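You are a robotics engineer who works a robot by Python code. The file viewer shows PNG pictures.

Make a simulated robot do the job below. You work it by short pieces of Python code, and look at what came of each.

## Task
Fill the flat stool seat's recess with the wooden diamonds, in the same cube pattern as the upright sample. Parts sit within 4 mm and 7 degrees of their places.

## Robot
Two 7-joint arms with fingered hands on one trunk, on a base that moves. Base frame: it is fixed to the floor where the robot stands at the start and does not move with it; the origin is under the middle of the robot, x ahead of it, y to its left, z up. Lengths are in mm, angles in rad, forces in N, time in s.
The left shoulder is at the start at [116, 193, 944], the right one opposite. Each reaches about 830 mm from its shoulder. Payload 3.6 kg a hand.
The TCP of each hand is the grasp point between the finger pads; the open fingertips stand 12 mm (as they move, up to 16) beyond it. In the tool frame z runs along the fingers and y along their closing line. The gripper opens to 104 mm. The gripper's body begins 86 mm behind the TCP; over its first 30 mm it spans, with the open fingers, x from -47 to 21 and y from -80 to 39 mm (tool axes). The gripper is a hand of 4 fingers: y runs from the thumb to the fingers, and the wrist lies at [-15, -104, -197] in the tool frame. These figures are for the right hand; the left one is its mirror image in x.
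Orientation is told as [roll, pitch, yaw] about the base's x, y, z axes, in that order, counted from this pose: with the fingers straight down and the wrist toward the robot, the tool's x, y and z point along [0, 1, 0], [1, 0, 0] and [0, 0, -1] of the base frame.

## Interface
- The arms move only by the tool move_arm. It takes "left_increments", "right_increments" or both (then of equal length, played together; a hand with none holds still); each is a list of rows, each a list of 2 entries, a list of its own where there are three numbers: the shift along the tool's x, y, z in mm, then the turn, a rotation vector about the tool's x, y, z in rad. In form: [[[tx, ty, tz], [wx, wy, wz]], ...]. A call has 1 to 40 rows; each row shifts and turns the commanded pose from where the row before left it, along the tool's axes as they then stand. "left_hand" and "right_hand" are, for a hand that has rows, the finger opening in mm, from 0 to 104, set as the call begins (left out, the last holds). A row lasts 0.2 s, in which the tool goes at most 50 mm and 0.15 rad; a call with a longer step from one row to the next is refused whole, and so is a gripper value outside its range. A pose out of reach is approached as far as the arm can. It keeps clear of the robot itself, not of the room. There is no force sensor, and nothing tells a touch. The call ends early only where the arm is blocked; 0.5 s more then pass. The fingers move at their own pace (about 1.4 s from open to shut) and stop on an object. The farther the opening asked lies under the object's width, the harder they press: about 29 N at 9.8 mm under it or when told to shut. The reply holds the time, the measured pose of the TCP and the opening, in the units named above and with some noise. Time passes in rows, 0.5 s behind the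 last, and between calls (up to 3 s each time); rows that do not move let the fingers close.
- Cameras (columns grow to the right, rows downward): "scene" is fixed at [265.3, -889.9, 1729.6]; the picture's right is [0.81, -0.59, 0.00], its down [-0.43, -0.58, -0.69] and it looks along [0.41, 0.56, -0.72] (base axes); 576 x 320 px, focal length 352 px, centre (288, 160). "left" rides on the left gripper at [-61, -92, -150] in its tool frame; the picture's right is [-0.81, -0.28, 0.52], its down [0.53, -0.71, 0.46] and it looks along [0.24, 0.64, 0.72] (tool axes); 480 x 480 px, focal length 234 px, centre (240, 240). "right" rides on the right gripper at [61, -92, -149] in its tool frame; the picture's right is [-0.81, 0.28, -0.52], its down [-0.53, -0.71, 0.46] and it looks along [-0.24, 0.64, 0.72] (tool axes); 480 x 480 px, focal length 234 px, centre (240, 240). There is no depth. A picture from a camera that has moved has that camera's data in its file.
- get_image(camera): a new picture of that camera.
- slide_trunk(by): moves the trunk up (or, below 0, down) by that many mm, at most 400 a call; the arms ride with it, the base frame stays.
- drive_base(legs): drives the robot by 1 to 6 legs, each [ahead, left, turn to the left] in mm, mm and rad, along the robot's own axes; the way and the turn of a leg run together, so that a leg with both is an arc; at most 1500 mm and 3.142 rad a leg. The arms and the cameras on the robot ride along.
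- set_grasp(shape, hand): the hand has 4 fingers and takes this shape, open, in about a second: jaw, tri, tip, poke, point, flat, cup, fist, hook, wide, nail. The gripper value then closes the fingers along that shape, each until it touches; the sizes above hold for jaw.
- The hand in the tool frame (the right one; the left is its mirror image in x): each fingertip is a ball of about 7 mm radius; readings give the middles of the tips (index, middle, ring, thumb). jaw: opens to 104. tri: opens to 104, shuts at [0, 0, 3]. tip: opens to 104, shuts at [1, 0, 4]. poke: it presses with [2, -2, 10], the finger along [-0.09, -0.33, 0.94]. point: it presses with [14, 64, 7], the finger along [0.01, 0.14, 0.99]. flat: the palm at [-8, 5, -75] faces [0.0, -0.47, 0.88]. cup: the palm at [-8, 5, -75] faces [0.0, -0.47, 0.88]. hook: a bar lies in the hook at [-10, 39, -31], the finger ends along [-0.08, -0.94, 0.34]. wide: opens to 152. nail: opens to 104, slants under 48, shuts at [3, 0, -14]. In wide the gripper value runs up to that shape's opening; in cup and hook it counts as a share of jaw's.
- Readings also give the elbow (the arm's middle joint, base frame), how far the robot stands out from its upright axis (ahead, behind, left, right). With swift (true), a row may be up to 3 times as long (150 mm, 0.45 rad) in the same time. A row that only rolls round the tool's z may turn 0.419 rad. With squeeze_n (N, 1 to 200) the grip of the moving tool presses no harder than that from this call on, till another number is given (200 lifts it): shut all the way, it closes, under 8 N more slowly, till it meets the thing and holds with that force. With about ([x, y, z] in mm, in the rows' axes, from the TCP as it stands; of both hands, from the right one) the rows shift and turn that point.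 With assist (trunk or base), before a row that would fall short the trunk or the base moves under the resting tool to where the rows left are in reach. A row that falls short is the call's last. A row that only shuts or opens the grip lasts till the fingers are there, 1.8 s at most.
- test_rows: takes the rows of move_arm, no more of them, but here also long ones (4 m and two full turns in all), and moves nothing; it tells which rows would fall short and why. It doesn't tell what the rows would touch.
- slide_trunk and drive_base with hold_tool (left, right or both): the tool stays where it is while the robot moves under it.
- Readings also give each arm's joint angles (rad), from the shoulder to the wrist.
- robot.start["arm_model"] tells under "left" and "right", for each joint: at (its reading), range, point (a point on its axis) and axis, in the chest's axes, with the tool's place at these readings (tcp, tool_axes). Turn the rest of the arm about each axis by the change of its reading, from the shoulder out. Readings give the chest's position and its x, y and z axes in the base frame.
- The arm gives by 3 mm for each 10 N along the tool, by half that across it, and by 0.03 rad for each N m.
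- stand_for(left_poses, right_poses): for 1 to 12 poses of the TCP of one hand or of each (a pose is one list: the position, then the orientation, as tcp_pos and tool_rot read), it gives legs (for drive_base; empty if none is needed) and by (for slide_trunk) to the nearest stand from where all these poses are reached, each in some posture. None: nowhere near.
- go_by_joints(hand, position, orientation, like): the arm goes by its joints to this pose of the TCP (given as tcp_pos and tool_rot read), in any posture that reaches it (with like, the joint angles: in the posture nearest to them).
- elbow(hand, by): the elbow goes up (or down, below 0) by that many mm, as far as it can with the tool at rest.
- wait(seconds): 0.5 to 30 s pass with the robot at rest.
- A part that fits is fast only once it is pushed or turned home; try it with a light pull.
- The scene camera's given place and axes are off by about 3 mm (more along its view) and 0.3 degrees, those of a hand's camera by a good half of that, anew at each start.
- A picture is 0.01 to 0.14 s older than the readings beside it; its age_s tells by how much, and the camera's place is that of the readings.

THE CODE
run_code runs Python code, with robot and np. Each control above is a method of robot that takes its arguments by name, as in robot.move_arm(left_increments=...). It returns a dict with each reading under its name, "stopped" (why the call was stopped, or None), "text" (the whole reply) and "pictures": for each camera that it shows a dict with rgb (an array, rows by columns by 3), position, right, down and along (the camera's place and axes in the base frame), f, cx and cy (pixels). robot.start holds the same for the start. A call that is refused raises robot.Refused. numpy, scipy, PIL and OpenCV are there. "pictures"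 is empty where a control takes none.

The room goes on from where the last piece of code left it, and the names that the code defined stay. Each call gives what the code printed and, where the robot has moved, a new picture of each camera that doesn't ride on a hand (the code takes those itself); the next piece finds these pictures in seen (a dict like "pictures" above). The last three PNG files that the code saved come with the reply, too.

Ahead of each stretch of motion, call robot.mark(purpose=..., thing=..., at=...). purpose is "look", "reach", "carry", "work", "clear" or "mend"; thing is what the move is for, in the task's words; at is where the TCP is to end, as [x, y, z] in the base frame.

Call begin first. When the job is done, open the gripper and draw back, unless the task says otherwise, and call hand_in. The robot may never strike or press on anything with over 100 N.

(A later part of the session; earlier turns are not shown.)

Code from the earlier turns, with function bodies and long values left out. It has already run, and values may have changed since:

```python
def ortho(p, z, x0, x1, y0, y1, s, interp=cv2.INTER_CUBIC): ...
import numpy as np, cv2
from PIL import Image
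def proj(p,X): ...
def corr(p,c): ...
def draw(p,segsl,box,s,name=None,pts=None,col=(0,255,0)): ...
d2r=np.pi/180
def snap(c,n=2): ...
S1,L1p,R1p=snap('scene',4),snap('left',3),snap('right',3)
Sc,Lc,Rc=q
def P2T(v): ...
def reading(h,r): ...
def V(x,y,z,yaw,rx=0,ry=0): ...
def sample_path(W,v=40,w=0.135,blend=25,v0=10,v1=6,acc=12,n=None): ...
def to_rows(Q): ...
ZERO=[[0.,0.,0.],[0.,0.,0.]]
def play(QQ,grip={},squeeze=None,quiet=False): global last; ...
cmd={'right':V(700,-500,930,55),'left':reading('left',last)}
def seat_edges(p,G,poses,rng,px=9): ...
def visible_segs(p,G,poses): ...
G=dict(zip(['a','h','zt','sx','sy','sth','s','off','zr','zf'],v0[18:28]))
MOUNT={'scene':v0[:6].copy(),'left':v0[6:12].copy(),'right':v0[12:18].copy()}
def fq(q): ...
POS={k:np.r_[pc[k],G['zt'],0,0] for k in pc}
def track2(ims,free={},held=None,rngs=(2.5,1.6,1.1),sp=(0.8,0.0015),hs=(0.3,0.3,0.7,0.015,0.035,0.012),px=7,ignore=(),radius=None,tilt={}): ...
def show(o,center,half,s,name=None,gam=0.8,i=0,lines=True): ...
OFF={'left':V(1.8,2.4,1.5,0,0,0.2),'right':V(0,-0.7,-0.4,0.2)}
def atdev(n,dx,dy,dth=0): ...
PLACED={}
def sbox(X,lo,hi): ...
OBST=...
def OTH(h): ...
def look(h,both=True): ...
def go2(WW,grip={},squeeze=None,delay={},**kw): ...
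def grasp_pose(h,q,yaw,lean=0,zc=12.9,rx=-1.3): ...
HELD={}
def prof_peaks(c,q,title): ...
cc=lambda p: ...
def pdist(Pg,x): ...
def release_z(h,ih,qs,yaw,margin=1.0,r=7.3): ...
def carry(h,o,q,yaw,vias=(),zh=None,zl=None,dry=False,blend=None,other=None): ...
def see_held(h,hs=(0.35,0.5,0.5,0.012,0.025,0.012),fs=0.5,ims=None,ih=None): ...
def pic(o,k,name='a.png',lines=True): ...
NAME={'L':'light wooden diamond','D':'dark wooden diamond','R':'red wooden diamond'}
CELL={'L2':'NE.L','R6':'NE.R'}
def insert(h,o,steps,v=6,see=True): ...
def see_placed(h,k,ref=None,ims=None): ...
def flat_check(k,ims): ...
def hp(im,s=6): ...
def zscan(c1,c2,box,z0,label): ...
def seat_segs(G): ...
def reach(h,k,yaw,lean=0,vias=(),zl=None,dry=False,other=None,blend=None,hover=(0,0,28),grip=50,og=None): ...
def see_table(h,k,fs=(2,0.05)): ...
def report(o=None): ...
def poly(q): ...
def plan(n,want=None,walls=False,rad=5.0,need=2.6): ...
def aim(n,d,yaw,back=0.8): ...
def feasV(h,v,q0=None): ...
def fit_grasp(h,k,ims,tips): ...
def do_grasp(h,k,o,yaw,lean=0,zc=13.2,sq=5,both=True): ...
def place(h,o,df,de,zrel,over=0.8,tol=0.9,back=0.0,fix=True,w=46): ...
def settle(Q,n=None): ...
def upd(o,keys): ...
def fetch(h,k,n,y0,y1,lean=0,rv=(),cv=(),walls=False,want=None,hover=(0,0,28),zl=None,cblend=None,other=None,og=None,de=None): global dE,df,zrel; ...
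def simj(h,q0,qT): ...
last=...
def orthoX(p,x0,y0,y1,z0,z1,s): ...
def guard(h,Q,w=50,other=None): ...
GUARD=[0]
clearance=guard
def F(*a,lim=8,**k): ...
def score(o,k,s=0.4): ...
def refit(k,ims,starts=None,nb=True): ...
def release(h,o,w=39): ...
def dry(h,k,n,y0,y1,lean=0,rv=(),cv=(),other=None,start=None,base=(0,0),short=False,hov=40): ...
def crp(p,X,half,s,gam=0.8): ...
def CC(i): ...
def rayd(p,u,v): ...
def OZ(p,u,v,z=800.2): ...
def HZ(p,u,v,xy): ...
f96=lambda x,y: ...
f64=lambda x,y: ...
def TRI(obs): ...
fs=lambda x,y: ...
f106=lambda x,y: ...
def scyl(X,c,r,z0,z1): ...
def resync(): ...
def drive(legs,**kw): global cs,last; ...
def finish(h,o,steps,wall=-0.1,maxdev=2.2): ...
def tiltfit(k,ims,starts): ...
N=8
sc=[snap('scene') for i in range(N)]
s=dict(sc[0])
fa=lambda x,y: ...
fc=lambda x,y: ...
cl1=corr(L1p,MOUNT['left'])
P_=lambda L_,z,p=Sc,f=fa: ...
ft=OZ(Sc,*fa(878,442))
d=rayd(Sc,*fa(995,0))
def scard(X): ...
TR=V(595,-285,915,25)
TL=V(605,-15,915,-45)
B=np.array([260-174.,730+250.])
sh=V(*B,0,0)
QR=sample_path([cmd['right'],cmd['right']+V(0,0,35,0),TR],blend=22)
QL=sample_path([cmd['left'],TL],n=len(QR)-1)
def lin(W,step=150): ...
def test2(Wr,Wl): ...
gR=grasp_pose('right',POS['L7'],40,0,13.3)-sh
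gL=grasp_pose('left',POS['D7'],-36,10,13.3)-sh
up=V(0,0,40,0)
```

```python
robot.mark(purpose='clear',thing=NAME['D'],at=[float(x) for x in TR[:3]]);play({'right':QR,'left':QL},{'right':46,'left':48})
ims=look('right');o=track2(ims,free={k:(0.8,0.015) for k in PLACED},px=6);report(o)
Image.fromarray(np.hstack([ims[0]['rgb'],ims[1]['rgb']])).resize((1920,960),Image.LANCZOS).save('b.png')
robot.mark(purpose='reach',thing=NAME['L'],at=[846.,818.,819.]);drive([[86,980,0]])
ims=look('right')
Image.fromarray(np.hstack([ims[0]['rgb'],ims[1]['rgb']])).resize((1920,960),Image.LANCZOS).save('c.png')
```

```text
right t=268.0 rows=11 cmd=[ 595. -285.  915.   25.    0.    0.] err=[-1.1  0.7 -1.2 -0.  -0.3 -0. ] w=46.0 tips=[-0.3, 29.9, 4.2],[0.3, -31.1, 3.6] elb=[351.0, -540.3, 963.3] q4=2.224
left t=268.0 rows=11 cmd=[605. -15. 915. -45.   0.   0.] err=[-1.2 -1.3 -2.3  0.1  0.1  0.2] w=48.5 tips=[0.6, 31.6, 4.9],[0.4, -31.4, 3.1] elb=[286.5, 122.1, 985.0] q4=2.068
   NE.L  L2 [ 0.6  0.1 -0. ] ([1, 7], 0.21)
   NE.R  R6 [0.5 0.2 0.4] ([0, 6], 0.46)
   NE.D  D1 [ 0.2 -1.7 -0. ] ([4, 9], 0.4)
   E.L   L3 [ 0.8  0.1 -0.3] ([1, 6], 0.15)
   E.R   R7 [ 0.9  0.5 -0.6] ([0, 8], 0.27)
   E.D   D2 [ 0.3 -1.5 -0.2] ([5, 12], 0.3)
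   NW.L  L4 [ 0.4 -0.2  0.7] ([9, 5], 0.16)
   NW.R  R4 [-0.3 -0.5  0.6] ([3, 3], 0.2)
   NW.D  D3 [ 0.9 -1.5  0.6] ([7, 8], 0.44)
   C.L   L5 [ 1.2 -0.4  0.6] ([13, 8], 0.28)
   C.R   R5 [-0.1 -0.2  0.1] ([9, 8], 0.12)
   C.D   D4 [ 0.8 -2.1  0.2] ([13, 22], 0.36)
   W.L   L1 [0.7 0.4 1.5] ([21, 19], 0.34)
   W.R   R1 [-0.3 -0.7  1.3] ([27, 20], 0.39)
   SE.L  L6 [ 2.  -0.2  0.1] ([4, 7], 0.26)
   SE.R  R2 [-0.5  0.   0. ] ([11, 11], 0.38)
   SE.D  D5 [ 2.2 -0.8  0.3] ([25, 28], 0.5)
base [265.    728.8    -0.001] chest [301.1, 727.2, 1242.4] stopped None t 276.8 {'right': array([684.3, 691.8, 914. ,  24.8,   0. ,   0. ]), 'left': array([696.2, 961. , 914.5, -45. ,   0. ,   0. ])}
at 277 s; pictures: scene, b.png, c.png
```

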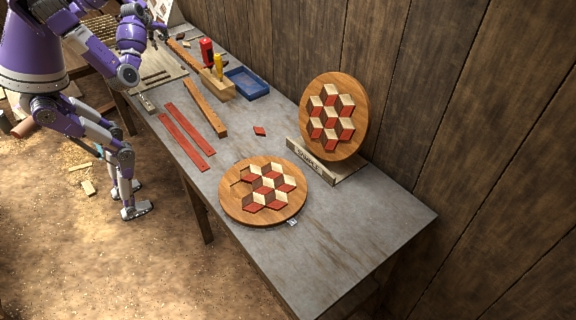

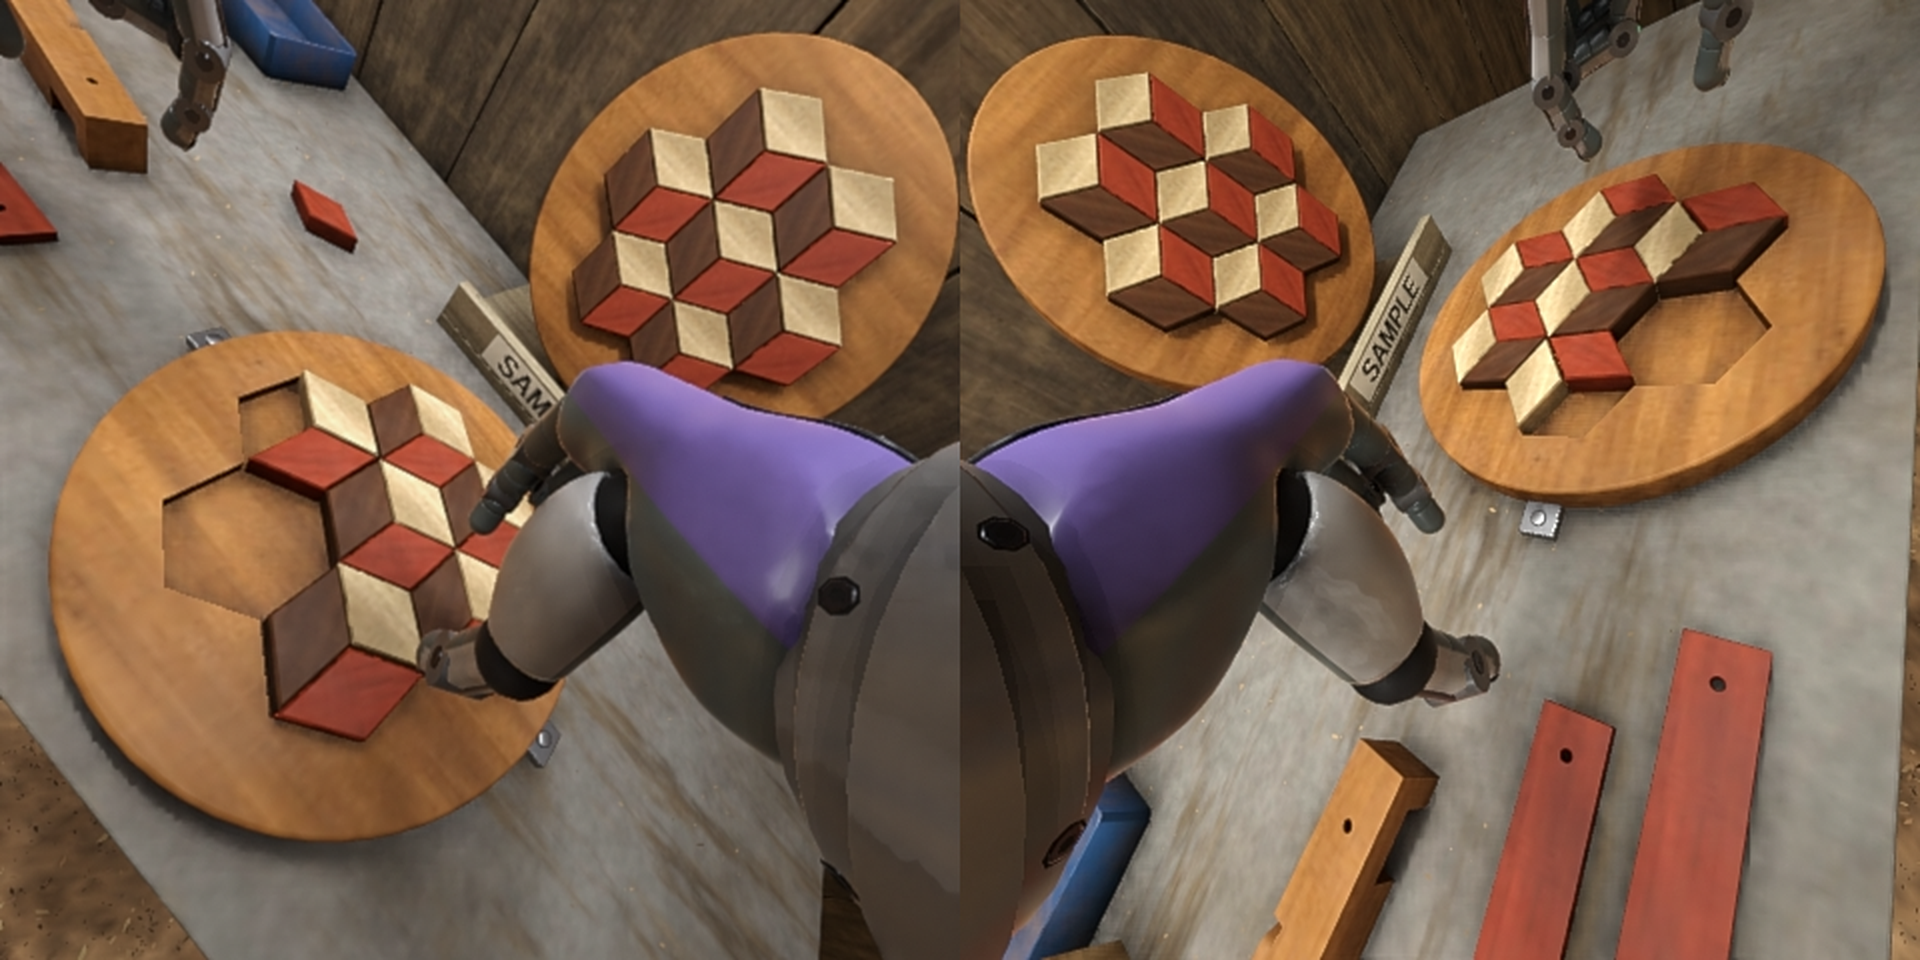

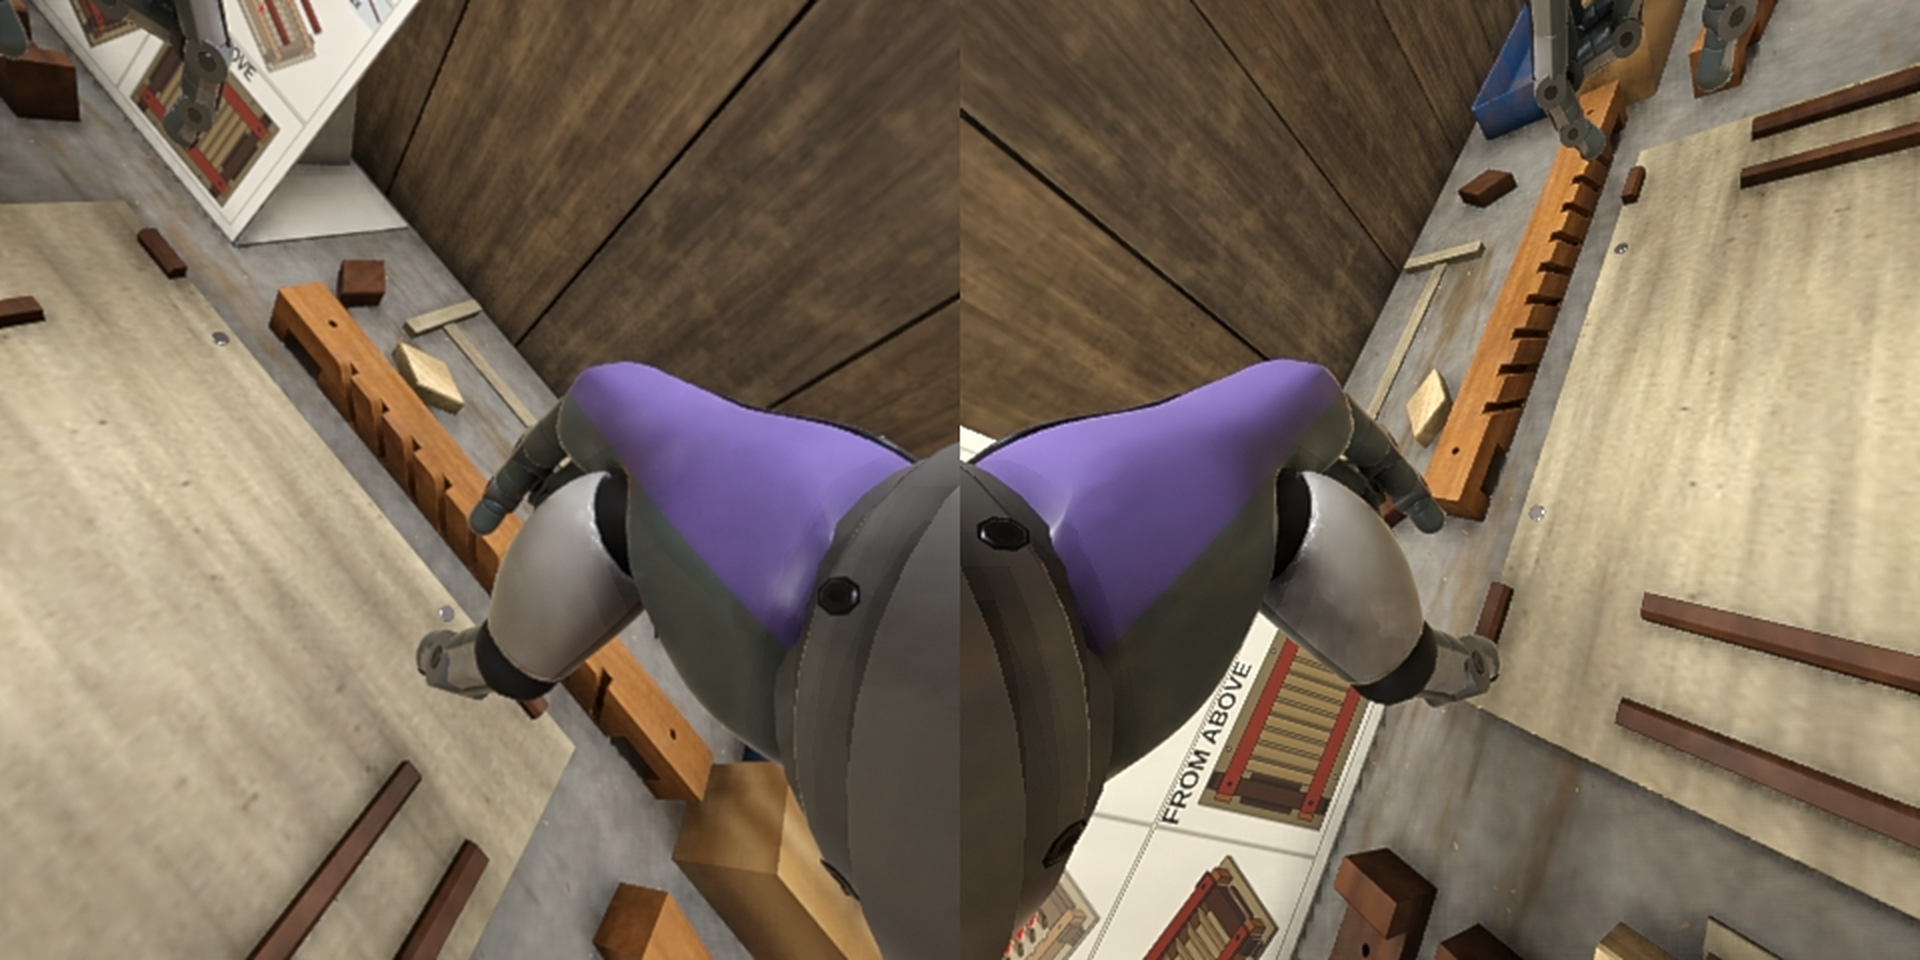

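```python
_seat_edges=seat_edges
def seat_edges(c,G,ps,rng,px):
    return _seat_edges(c,G,ps,rng,px) if np.hypot(c['position'][0]-G['sx'],c['position'][1]-G['sy'])<650 else []
cR_,cL_=[corr(p,MOUNT[p['cam']]) for p in ims]
a=[];bx={}
for nm,c,k in [('r',cR_,'L7'),('r',cR_,'D7'),('l',cL_,'L7'),('l',cL_,'D6')]:
    u=proj(c,POS[k][[0,1,3]]+[0,0,8]);b=(int(u[0])-40,int(u[1])-40,int(u[0])+40,int(u[1])+40);bx[nm+k]=b
    cc_=dict(c);cc_['rgb']=(255*(c['rgb']/255.)**0.7).astype(np.uint8)
    a.append(draw(cc_,visible_segs(c,G,{kk:POS[kk] for kk in ['L7','D7','D6']})[:0],b,8))
print(bx);Image.fromarray(np.vstack([np.hstack(a[:2]),np.hstack(a[2:])])).save('a.png')
Image.fromarray(np.vstack([ortho(cR_,818,740,1010,470,1020,3),ortho(cL_,818,740,1010,470,1020,3)])).save('b.png')
```

```text
{'rL7': (173, 150, 253, 230), 'rD7': (140, 101, 220, 181), 'lL7': (196, 162, 276, 242), 'lD6': (224, 51, 304, 131)}
at 277 s; pictures: a.png, b.png
```

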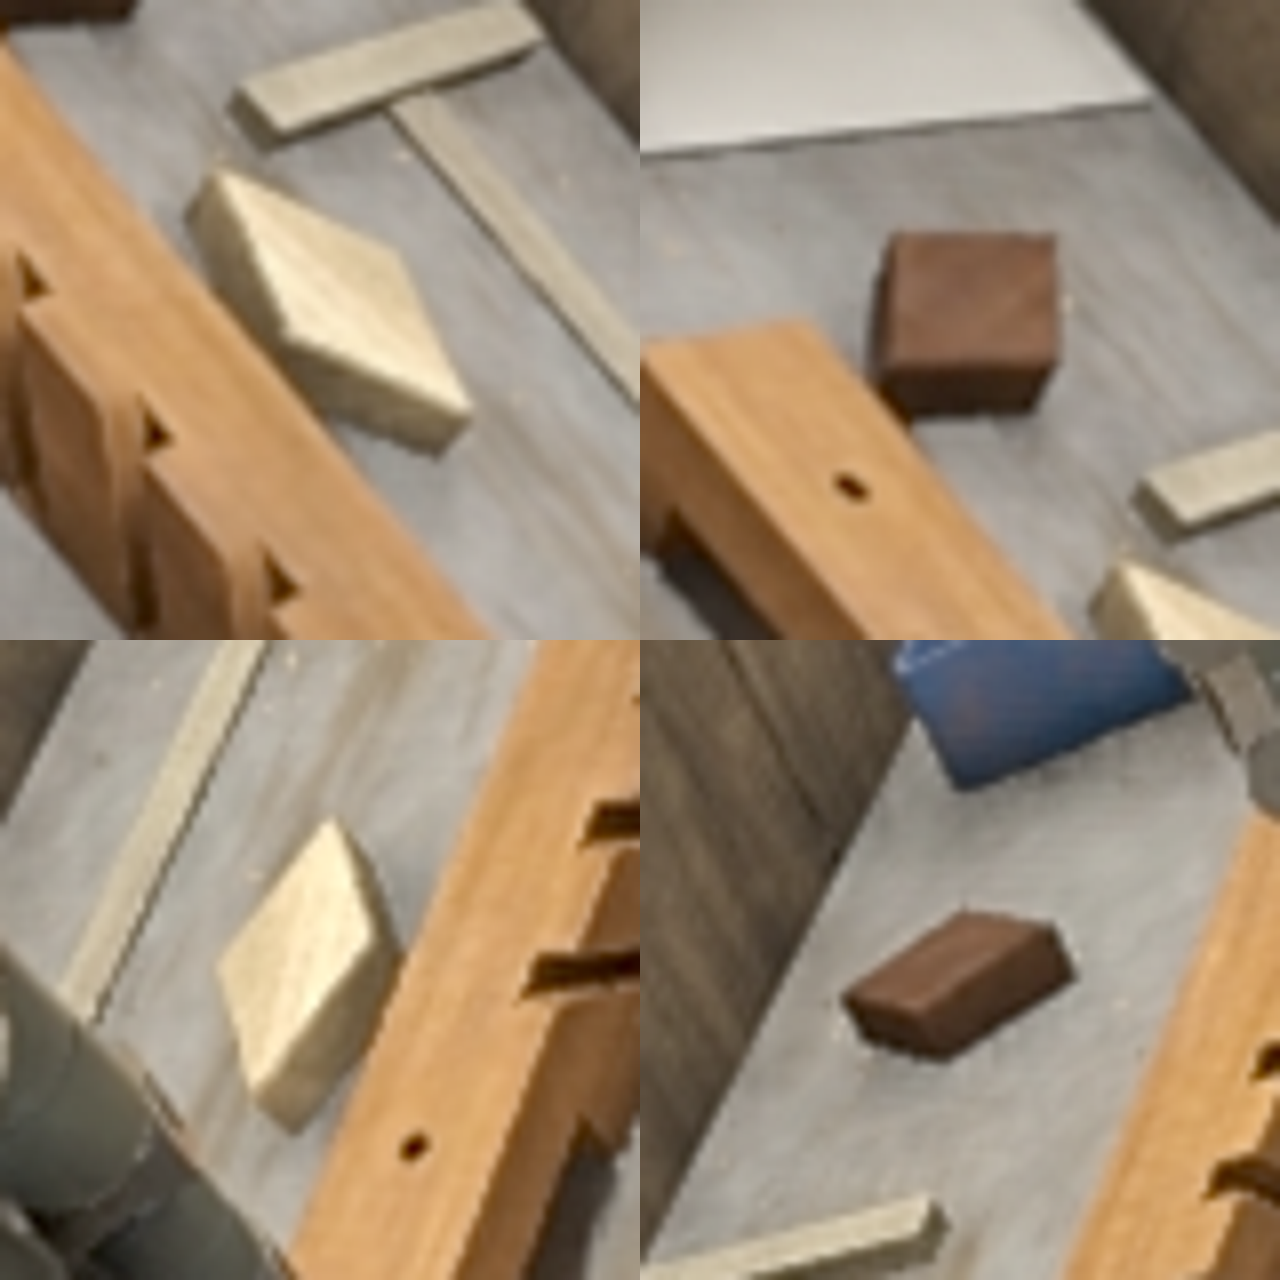

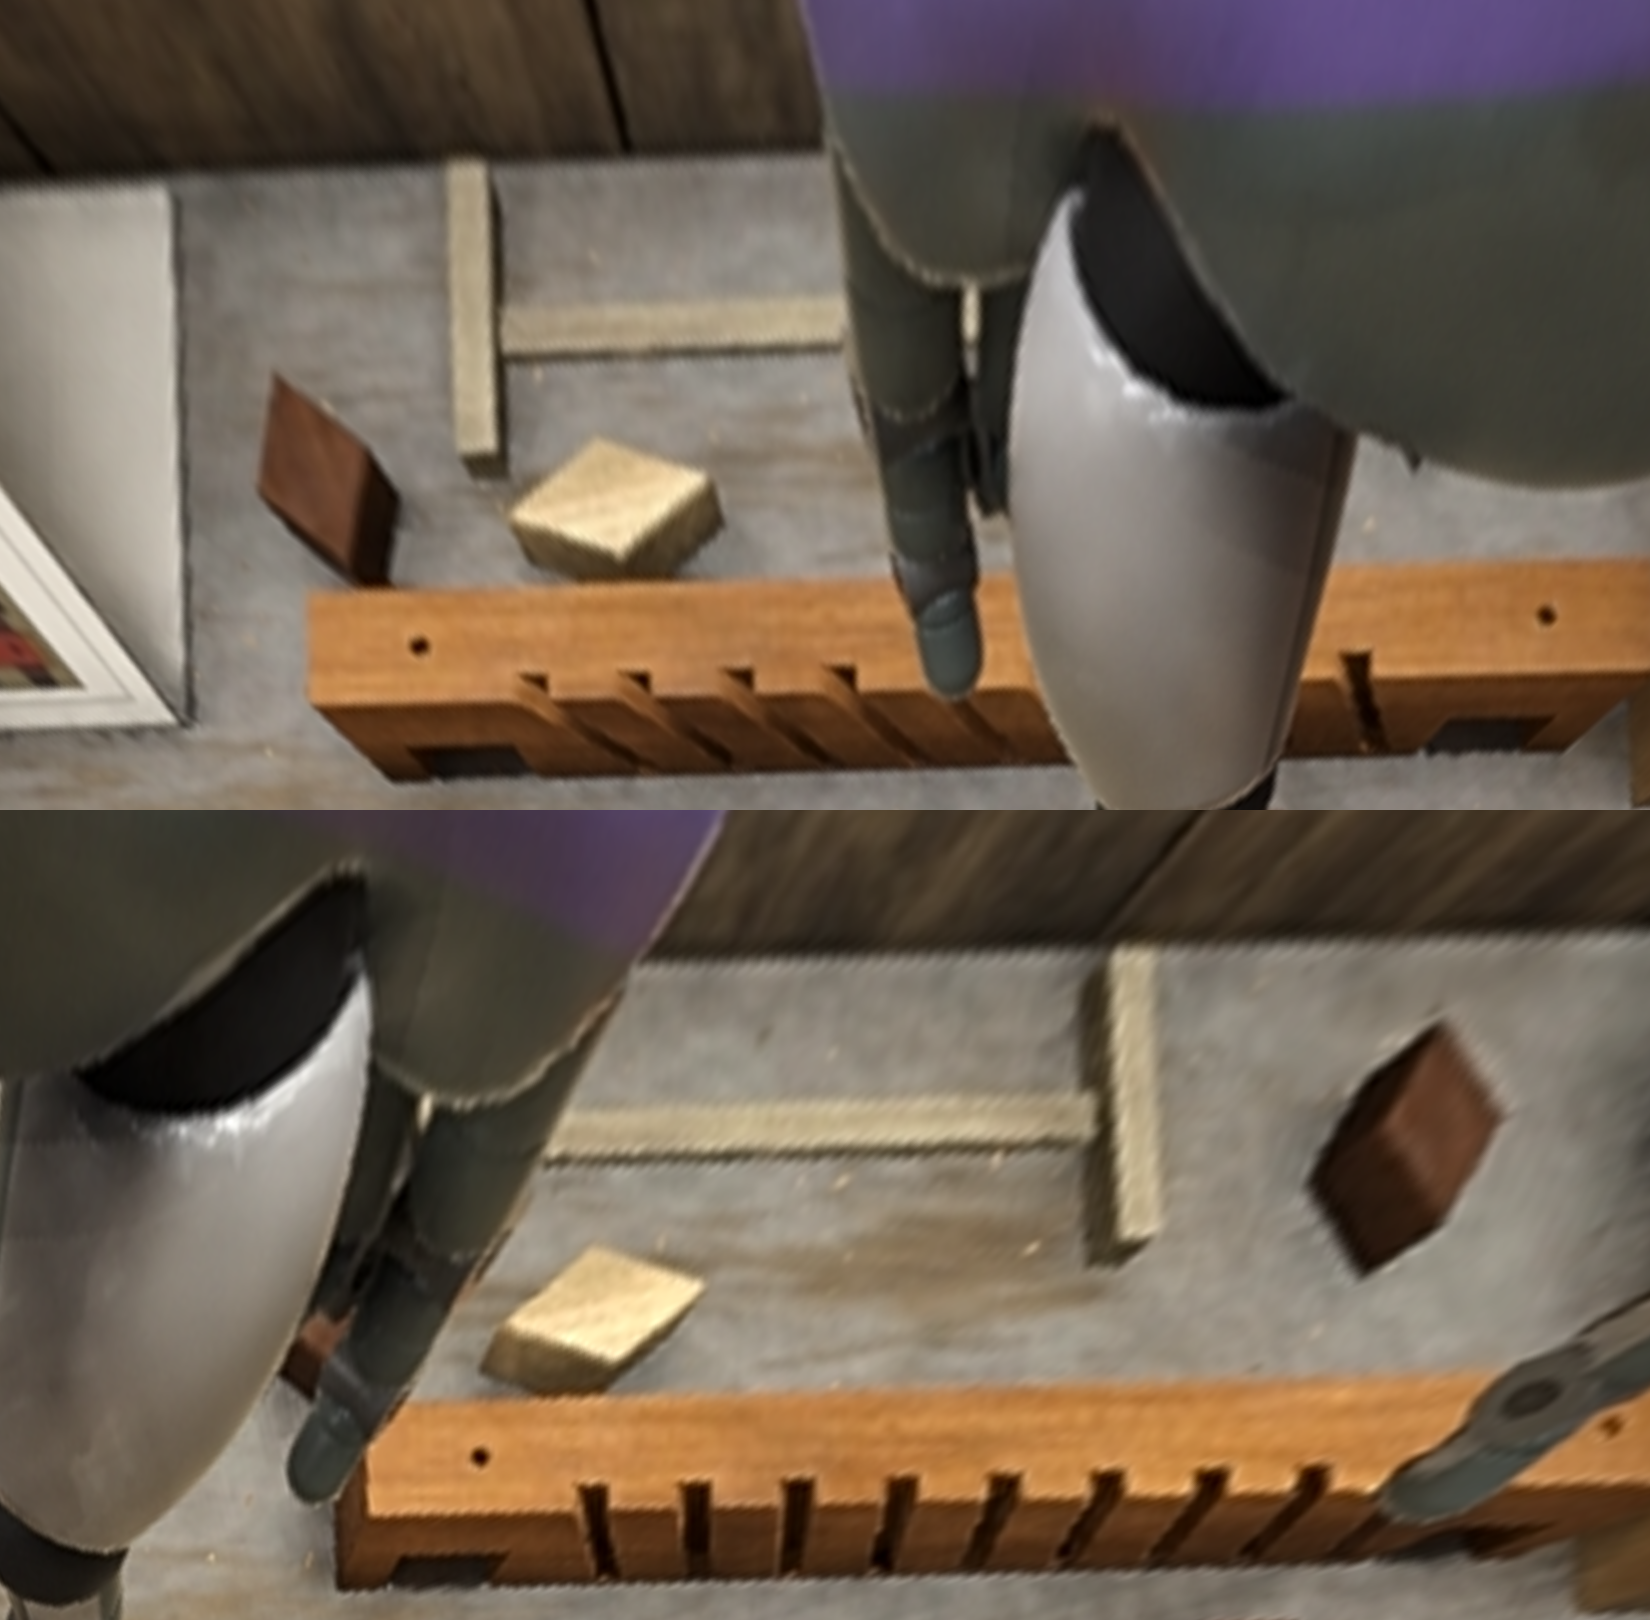

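```python
POS['L7'][:3]=[844,816.6,101.3*d2r];POS['D7'][:3]=[852.3,914.9,20.3*d2r];POS['D6'][:3]=[906.5,538.5,1.4*d2r]
OBST['bar2']=lambda X:sbox(X,(761,466,790),(799.5,904,836))
OBST['jig']=lambda X:np.minimum(np.minimum(sbox(X,(865,856,790),(975,876,812)),sbox(X,(872,615,790),(980,637,812))),sbox(X,(910,630,790),(930,870,808)))
o=track2(ims,free={k:(2,0.05) for k in ['L7','D7','D6']},rngs=(2.5,1.6,1.1),px=5)
for k in ['L7','D7','D6']: print(k,fq(o['ps'][k]),o['n'][k],round(o['res'][k],2));POS[k]=o['ps'][k].copy()
print(o['dc'].round(4))
Image.fromarray(np.hstack([show(o,POS['L7'][[0,1,3]]+[0,40,10],75,6),show(o,POS['D6'][[0,1,3]]+[0,0,10],30,15,i=1)])).save('a.png')
for h,k,y,ln in [('right','L7',40,0),('right','L7',40,8),('left','D7',-40,8),('left','D7',-40,14),('left','D7',-40,18),('left','D6',-58,0),('left','D6',62,0),('right','D6',-58,0),('right','D6',62,0)]:
    gp=grasp_pose(h,POS[k],y,ln,13.3);print(h,k,gp.round(),clearance(h,[gp,gp+V(0,0,30,0)],47,[cmd[OTH(h)]]))
```

```text
L7 (845.07,817.66) th=100.79 z=801.51 [24, 21] 0.34
D7 (854.80,916.97) th=20.26 z=801.51 [19, 0] 0.27
D6 (906.04,537.88) th=0.55 z=801.51 [0, 13] 0.25
[-0.1117  0.1103  0.0126  0.     -0.     -0.0003  0.5415 -0.2087 -0.0087  0.0001  0.0005  0.0003]
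right L7 [847. 819. 819.  41.  -1.   0.] {'bar2': 9, 'jig': 10}
right L7 [847. 818. 819.  41.  -1.   8.] {'bar2': 11, 'jig': 10}
left D7 [856. 916. 819. -40.  -1.   8.] {'card': 20, 'bar2': 28, 'jig': 12}
left D7 [855. 915. 818. -40.  -1.  14.] {'card': 32, 'bar2': 24, 'jig': 11}
left D7 [855. 915. 818. -40.  -1.  18.] {'card': 33, 'bar2': 21, 'jig': 11}
left D6 [907. 537. 819. -59.  -1.   0.] {'wall': 41, 'tray': 57, 'jig': 42}
left D6 [907. 539. 819.  61.  -1.   0.] {'wall': 60, 'block': 52, 'drivers': -21, 'jig': 39}
right D6 [907. 536. 819. -59.  -1.   0.] {'wall': 60, 'tray': 59, 'jig': 43}
right D6 [908. 540. 819.  61.  -1.   0.] {'wall': 40, 'block': 52, 'drivers': -5, 'jig': 37}
at 277 s; pictures: a.png
```

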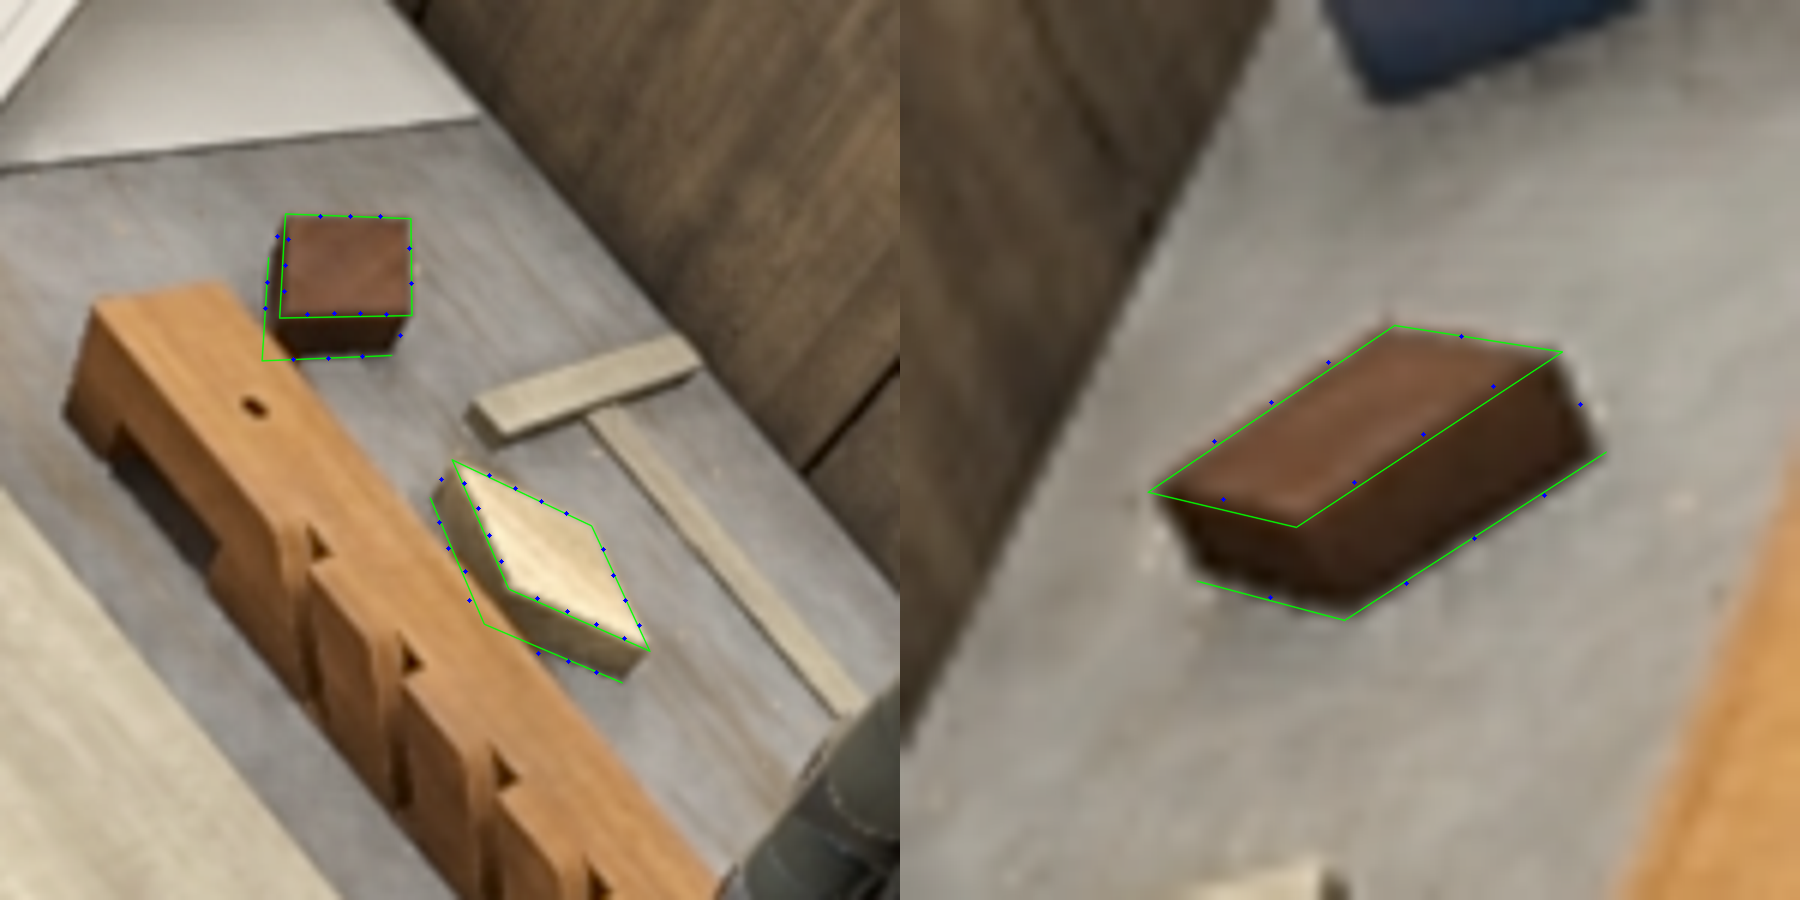

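```python
CELL['L7']='SW.L';CELL['D7']='W.D';CELL['D6']='SW.D';CELL['R3']='SW.R'
GUARD[0]=7
try: o=reach('right','L7',41,6,vias=[V(835,808,885,40,-1,6)],hover=(0,0,30),grip=46)
finally: GUARD[0]=0
pic(o,'L7','c.png');print(o['dc'].round(4),o['tool'].round(2),reading('right',last).round(2))
```

```text
clear {'bar2': 10, 'jig': 9, 'ply': 59}
right t=279.1 rows=10 cmd=[847.6 817.6 848.9  40.8  -1.1   6.2] err=[-0.8 -0.5  0.7 -0.1 -0.3 -0.1] w=46.0 tips=[-0.3, 29.9, 4.2],[0.3, -31.1, 3.6] elb=[556.4, 543.5, 1033.0] q4=1.105
hover L7 (844.63,817.59) th=101.14 z=801.51 n [23, 14] res 0.38 off [ 0.84 -1.12 -0.45  0.2   0.34  0.09]
[ 0.4663  0.7986  0.1505 -0.0015  0.0005  0.0006  1.2081 -0.4346  0.2558  0.0001  0.0014  0.0003] [846.8  818.75 849.34  40.59  -1.44   6.06] [846.8  817.1  849.6   40.7   -1.38   6.07]
at 279 s; pictures: scene, c.png
```

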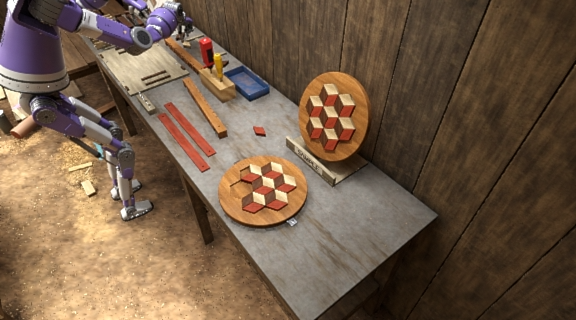

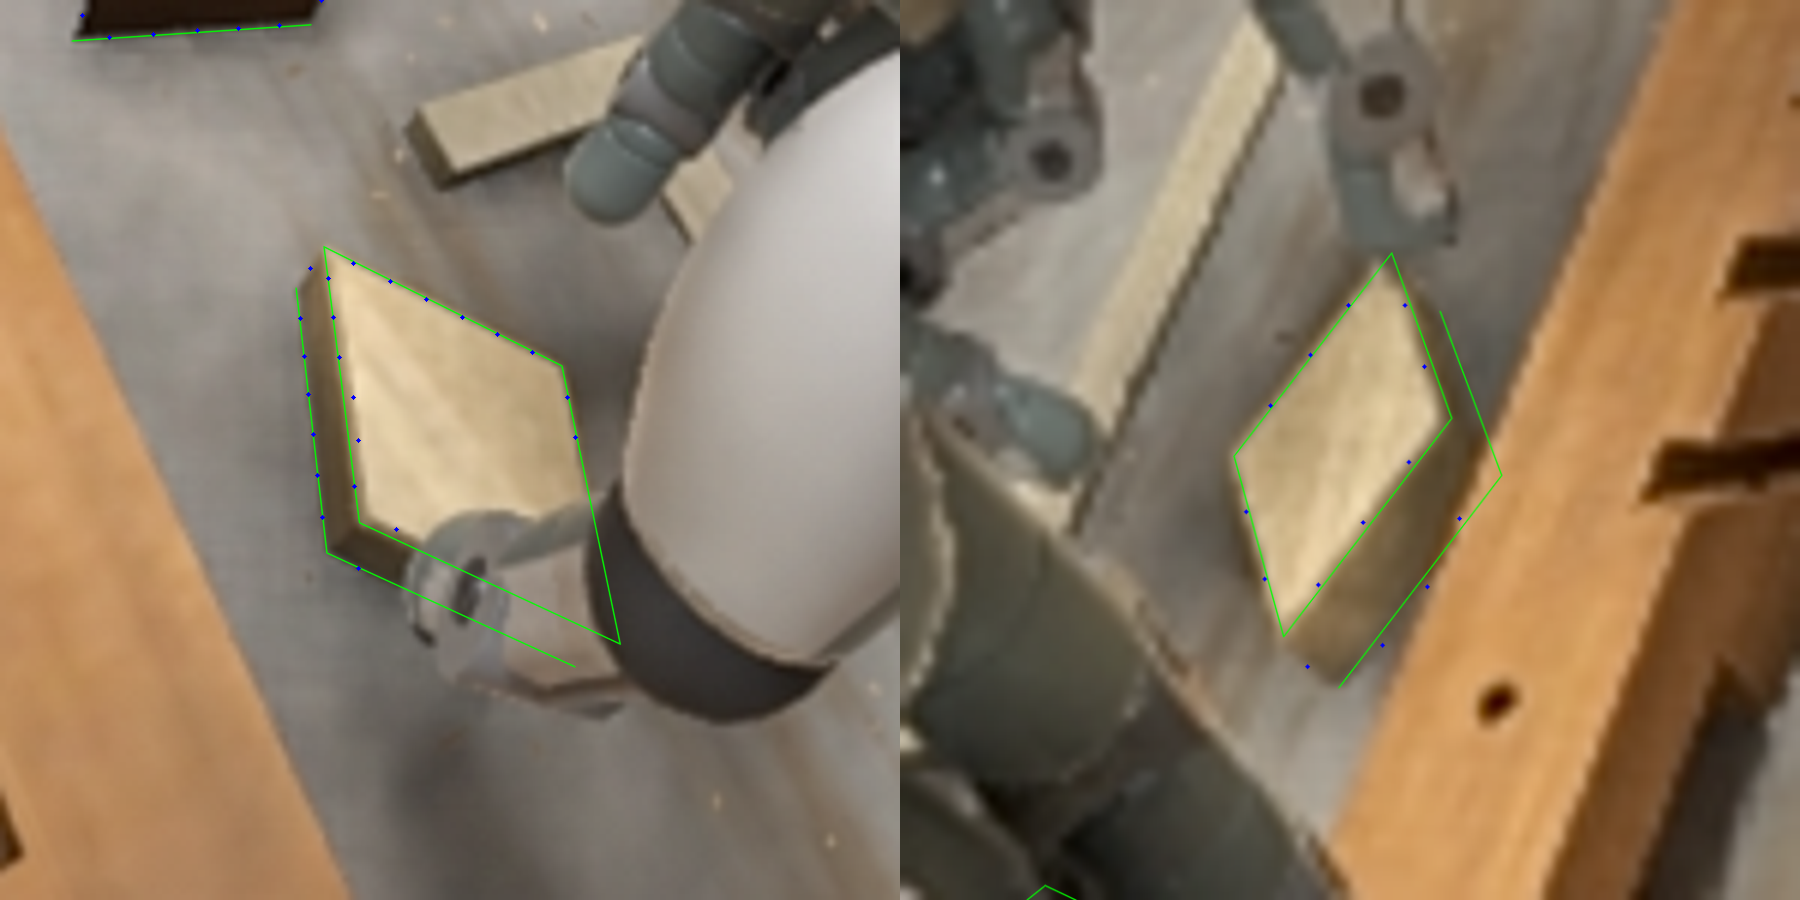

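```python
ims=o['ims']
for p in ims: p.pop('dc',None)
o=track2(ims,free={'L7':(2,0.05),'D7':(2,0.05),'D6':(2,0.05)},rngs=(2.5,1.6,1.1),px=5)
print(fq(o['ps']['L7']),o['res']['L7'],fq(o['ps']['D7']),o['res']['D7'],o['tool'].round(2));upd(o,['D7'])
o=do_grasp('right','L7',o,41,6,zc=12.8);pic(o,'L7','b.png')
```

```text
(845.27,818.64) th=101.36 z=801.51 0.32861809568897515 (855.46,918.84) th=20.99 z=801.51 0.1918252714897611 [847.09 819.79 850.09  40.67  -1.51   6.07]
right t=280.4 rows=4 cmd=[848.1 817.3 817.   41.5  -0.9   6.1] err=[-0.6  0.5 -0.3 -0.3 -0.5  0. ] w=46.0 tips=[-0.3, 29.9, 4.2],[0.3, -31.1, 3.6] elb=[549.3, 553.3, 1028.5] q4=1.002
right t=281.9 rows=1 cmd=[848.1 817.3 817.   41.5  -0.9   6.1] err=[ 0.3  0.5  2.4 -0.3 -0.5  0. ] w=29.8 tips=[-0.3, 23.1, 3.6],[0.1, -24.4, 3.2] elb=[549.3, 553.3, 1028.5] q4=1.004
grasp L7 off [ 0.1  -1.91 -1.94  0.24  0.51 -0.  ] (846.28,819.50) th=101.31 z=801.51 moved [1.01 0.86] -0.05 inhand [-0.48 -1.49 17.44] tips [14.4, 13.7] [27, 13] 0.19
at 282 s; pictures: scene, b.png
```

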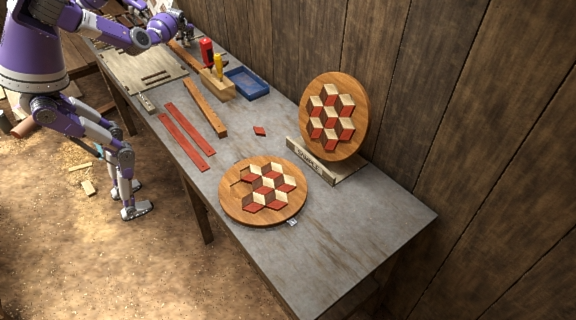

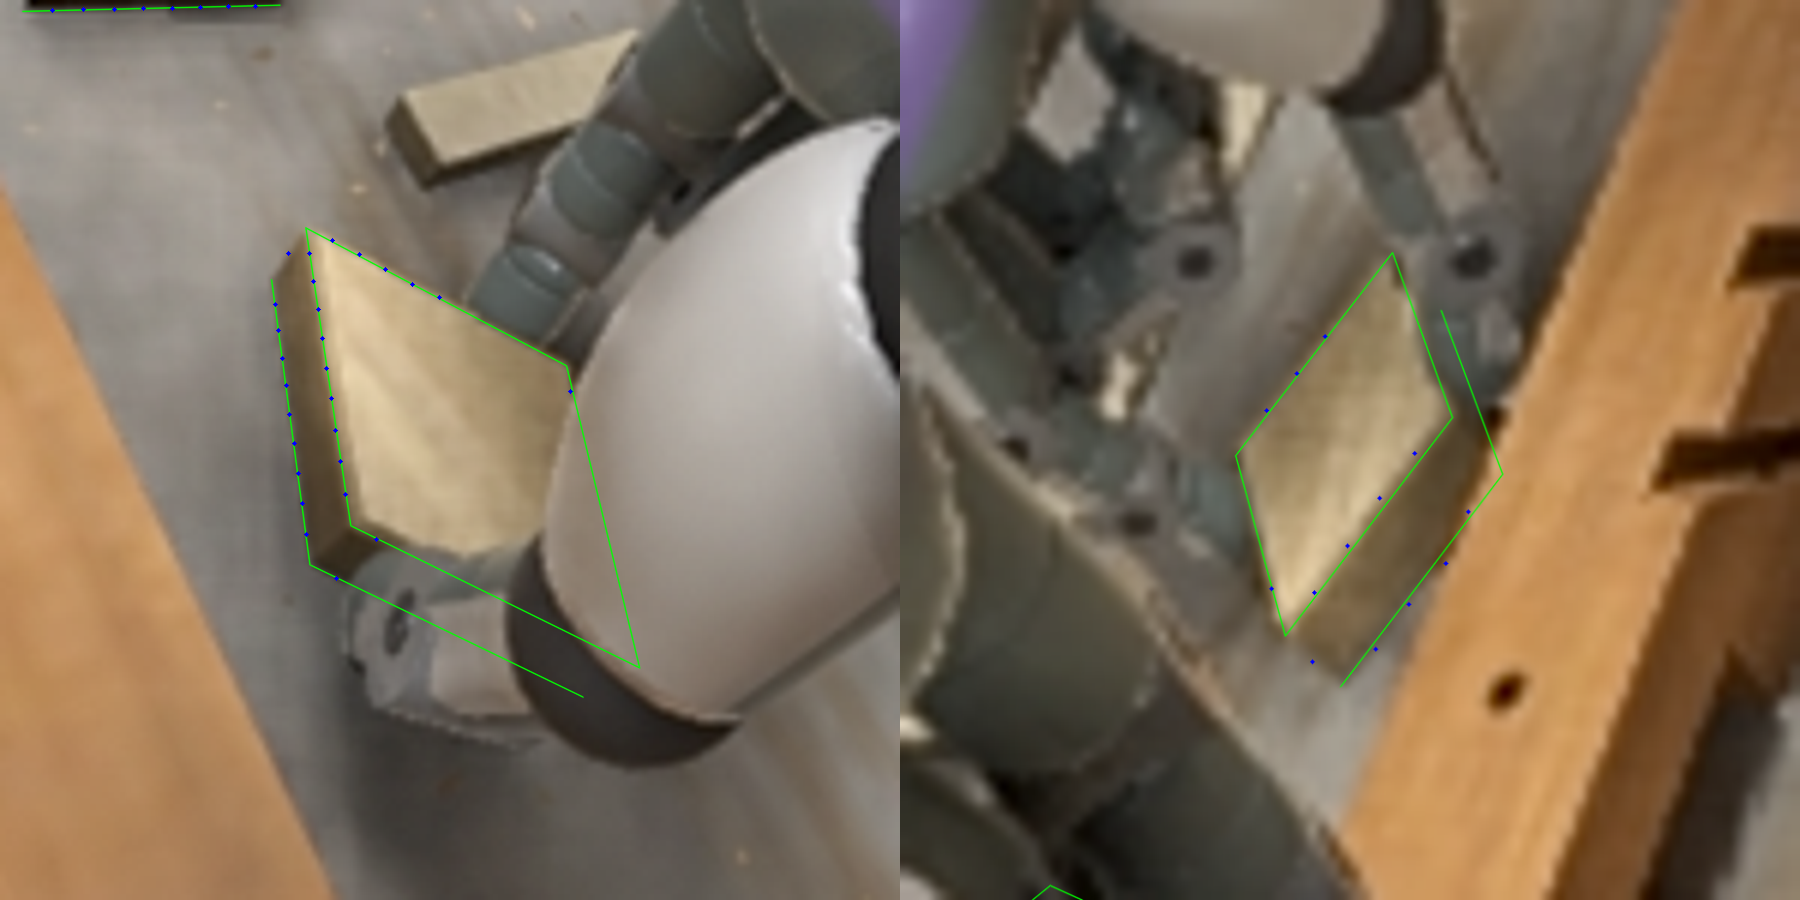

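```python
def reach2(h,k,yaw,lean,vias,other,delay=3,hover=30,grip=47,lim=7,blend=None):
    gp=grasp_pose(h,POS[k],yaw,lean,13.3);hv=gp+OFF[h]+V(0,0,hover,0);mid=hv+V(0,0,14,0)
    Q=sample_path([cmd[h]]+[np.array(v,float) for v in vias]+[mid,hv],blend=blend or [60]*len(vias)+[25]);Q=np.r_[[Q[0]]*delay,Q] if delay else Q
    c=clearance(h,np.r_[Q,[gp]],grip,[cmd[OTH(h)]] if other is None else other);print('clear',c)
    kw={h+'_increments':to_rows(np.r_[Q,[gp+OFF[h]]])}
    if other is not None:
        r=to_rows(other);n=max(len(r),len(Q));kw[OTH(h)+'_increments']=r+[ZERO]*(n-len(r));kw[h+'_increments']+=[ZERO]*(n-len(Q))
    t=robot.test_rows(**kw)['text']
    if not t.startswith('every row') or min(list(c.values())+[99])<lim: print(t);return None
    robot.mark(purpose='reach',thing=NAME[k[0]],at=[float(x) for x in gp[:3]])
    play({h:settle(Q,1)} if other is None else {h:settle(Q,1),OTH(h):other},{h:grip})
    if other is not None and OTH(h) in HELD: POS.pop(HELD[OTH(h)],None)
    ims=look(h);o=track2(ims,free={kk:(2,0.05) for kk in POS if kk not in PLACED},rngs=(3,2,1.2),px=5);o['ims']=ims
    print('hover',k,fq(o['ps'][k]),'n',o['n'][k],'res',round(o['res'][k],2),'off',(cmd[h]-o['tool']).round(2));return o
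TR2=V(680,690,905,33,-0.9,6.1);up=cmd['right'].copy();up[2]=895
QR=sample_path([cmd['right'],up,TR2],blend=30,v0=5);print(clearance('right',QR,36))
o=reach2('left','D7',-39,14,[V(835,922,890,-40,-1,14)],QR,delay=4)
pic(o,'D7','c.png');Image.fromarray(np.hstack([p['rgb'] for p in o['ims']])).resize((1920,960),Image.LANCZOS).save('b.png')
```

```text
{'bar2': 15, 'jig': 13}
clear {'card': 29, 'bar2': 25, 'jig': 13}
left t=284.9 rows=13 cmd=[857.8 919.  850.4 -39.   -1.3  14.2] err=[-3.2 -2.1 -2.4 -0.1  0.1  0.4] w=47.1 tips=[-0.3, 29.8, 3.4],[0.4, -31.4, 3.1] elb=[473.9, 1020.3, 981.1] q4=1.538
right t=284.9 rows=13 cmd=[680.  690.  905.   33.   -0.9   6.1] err=[-1.   0.2  0.2 -0.  -0.3 -0. ] w=31.0 tips=[-0.3, 23.1, 3.6],[0.1, -24.4, 3.2] elb=[445.6, 389.1, 983.3] q4=2.19
hover D7 (855.76,917.68) th=20.79 z=801.51 n [34, 15] res 0.18 off [ 3.38  3.12  2.29  0.06 -0.04 -0.4 ]
at 285 s; pictures: scene, c.png, b.png
```

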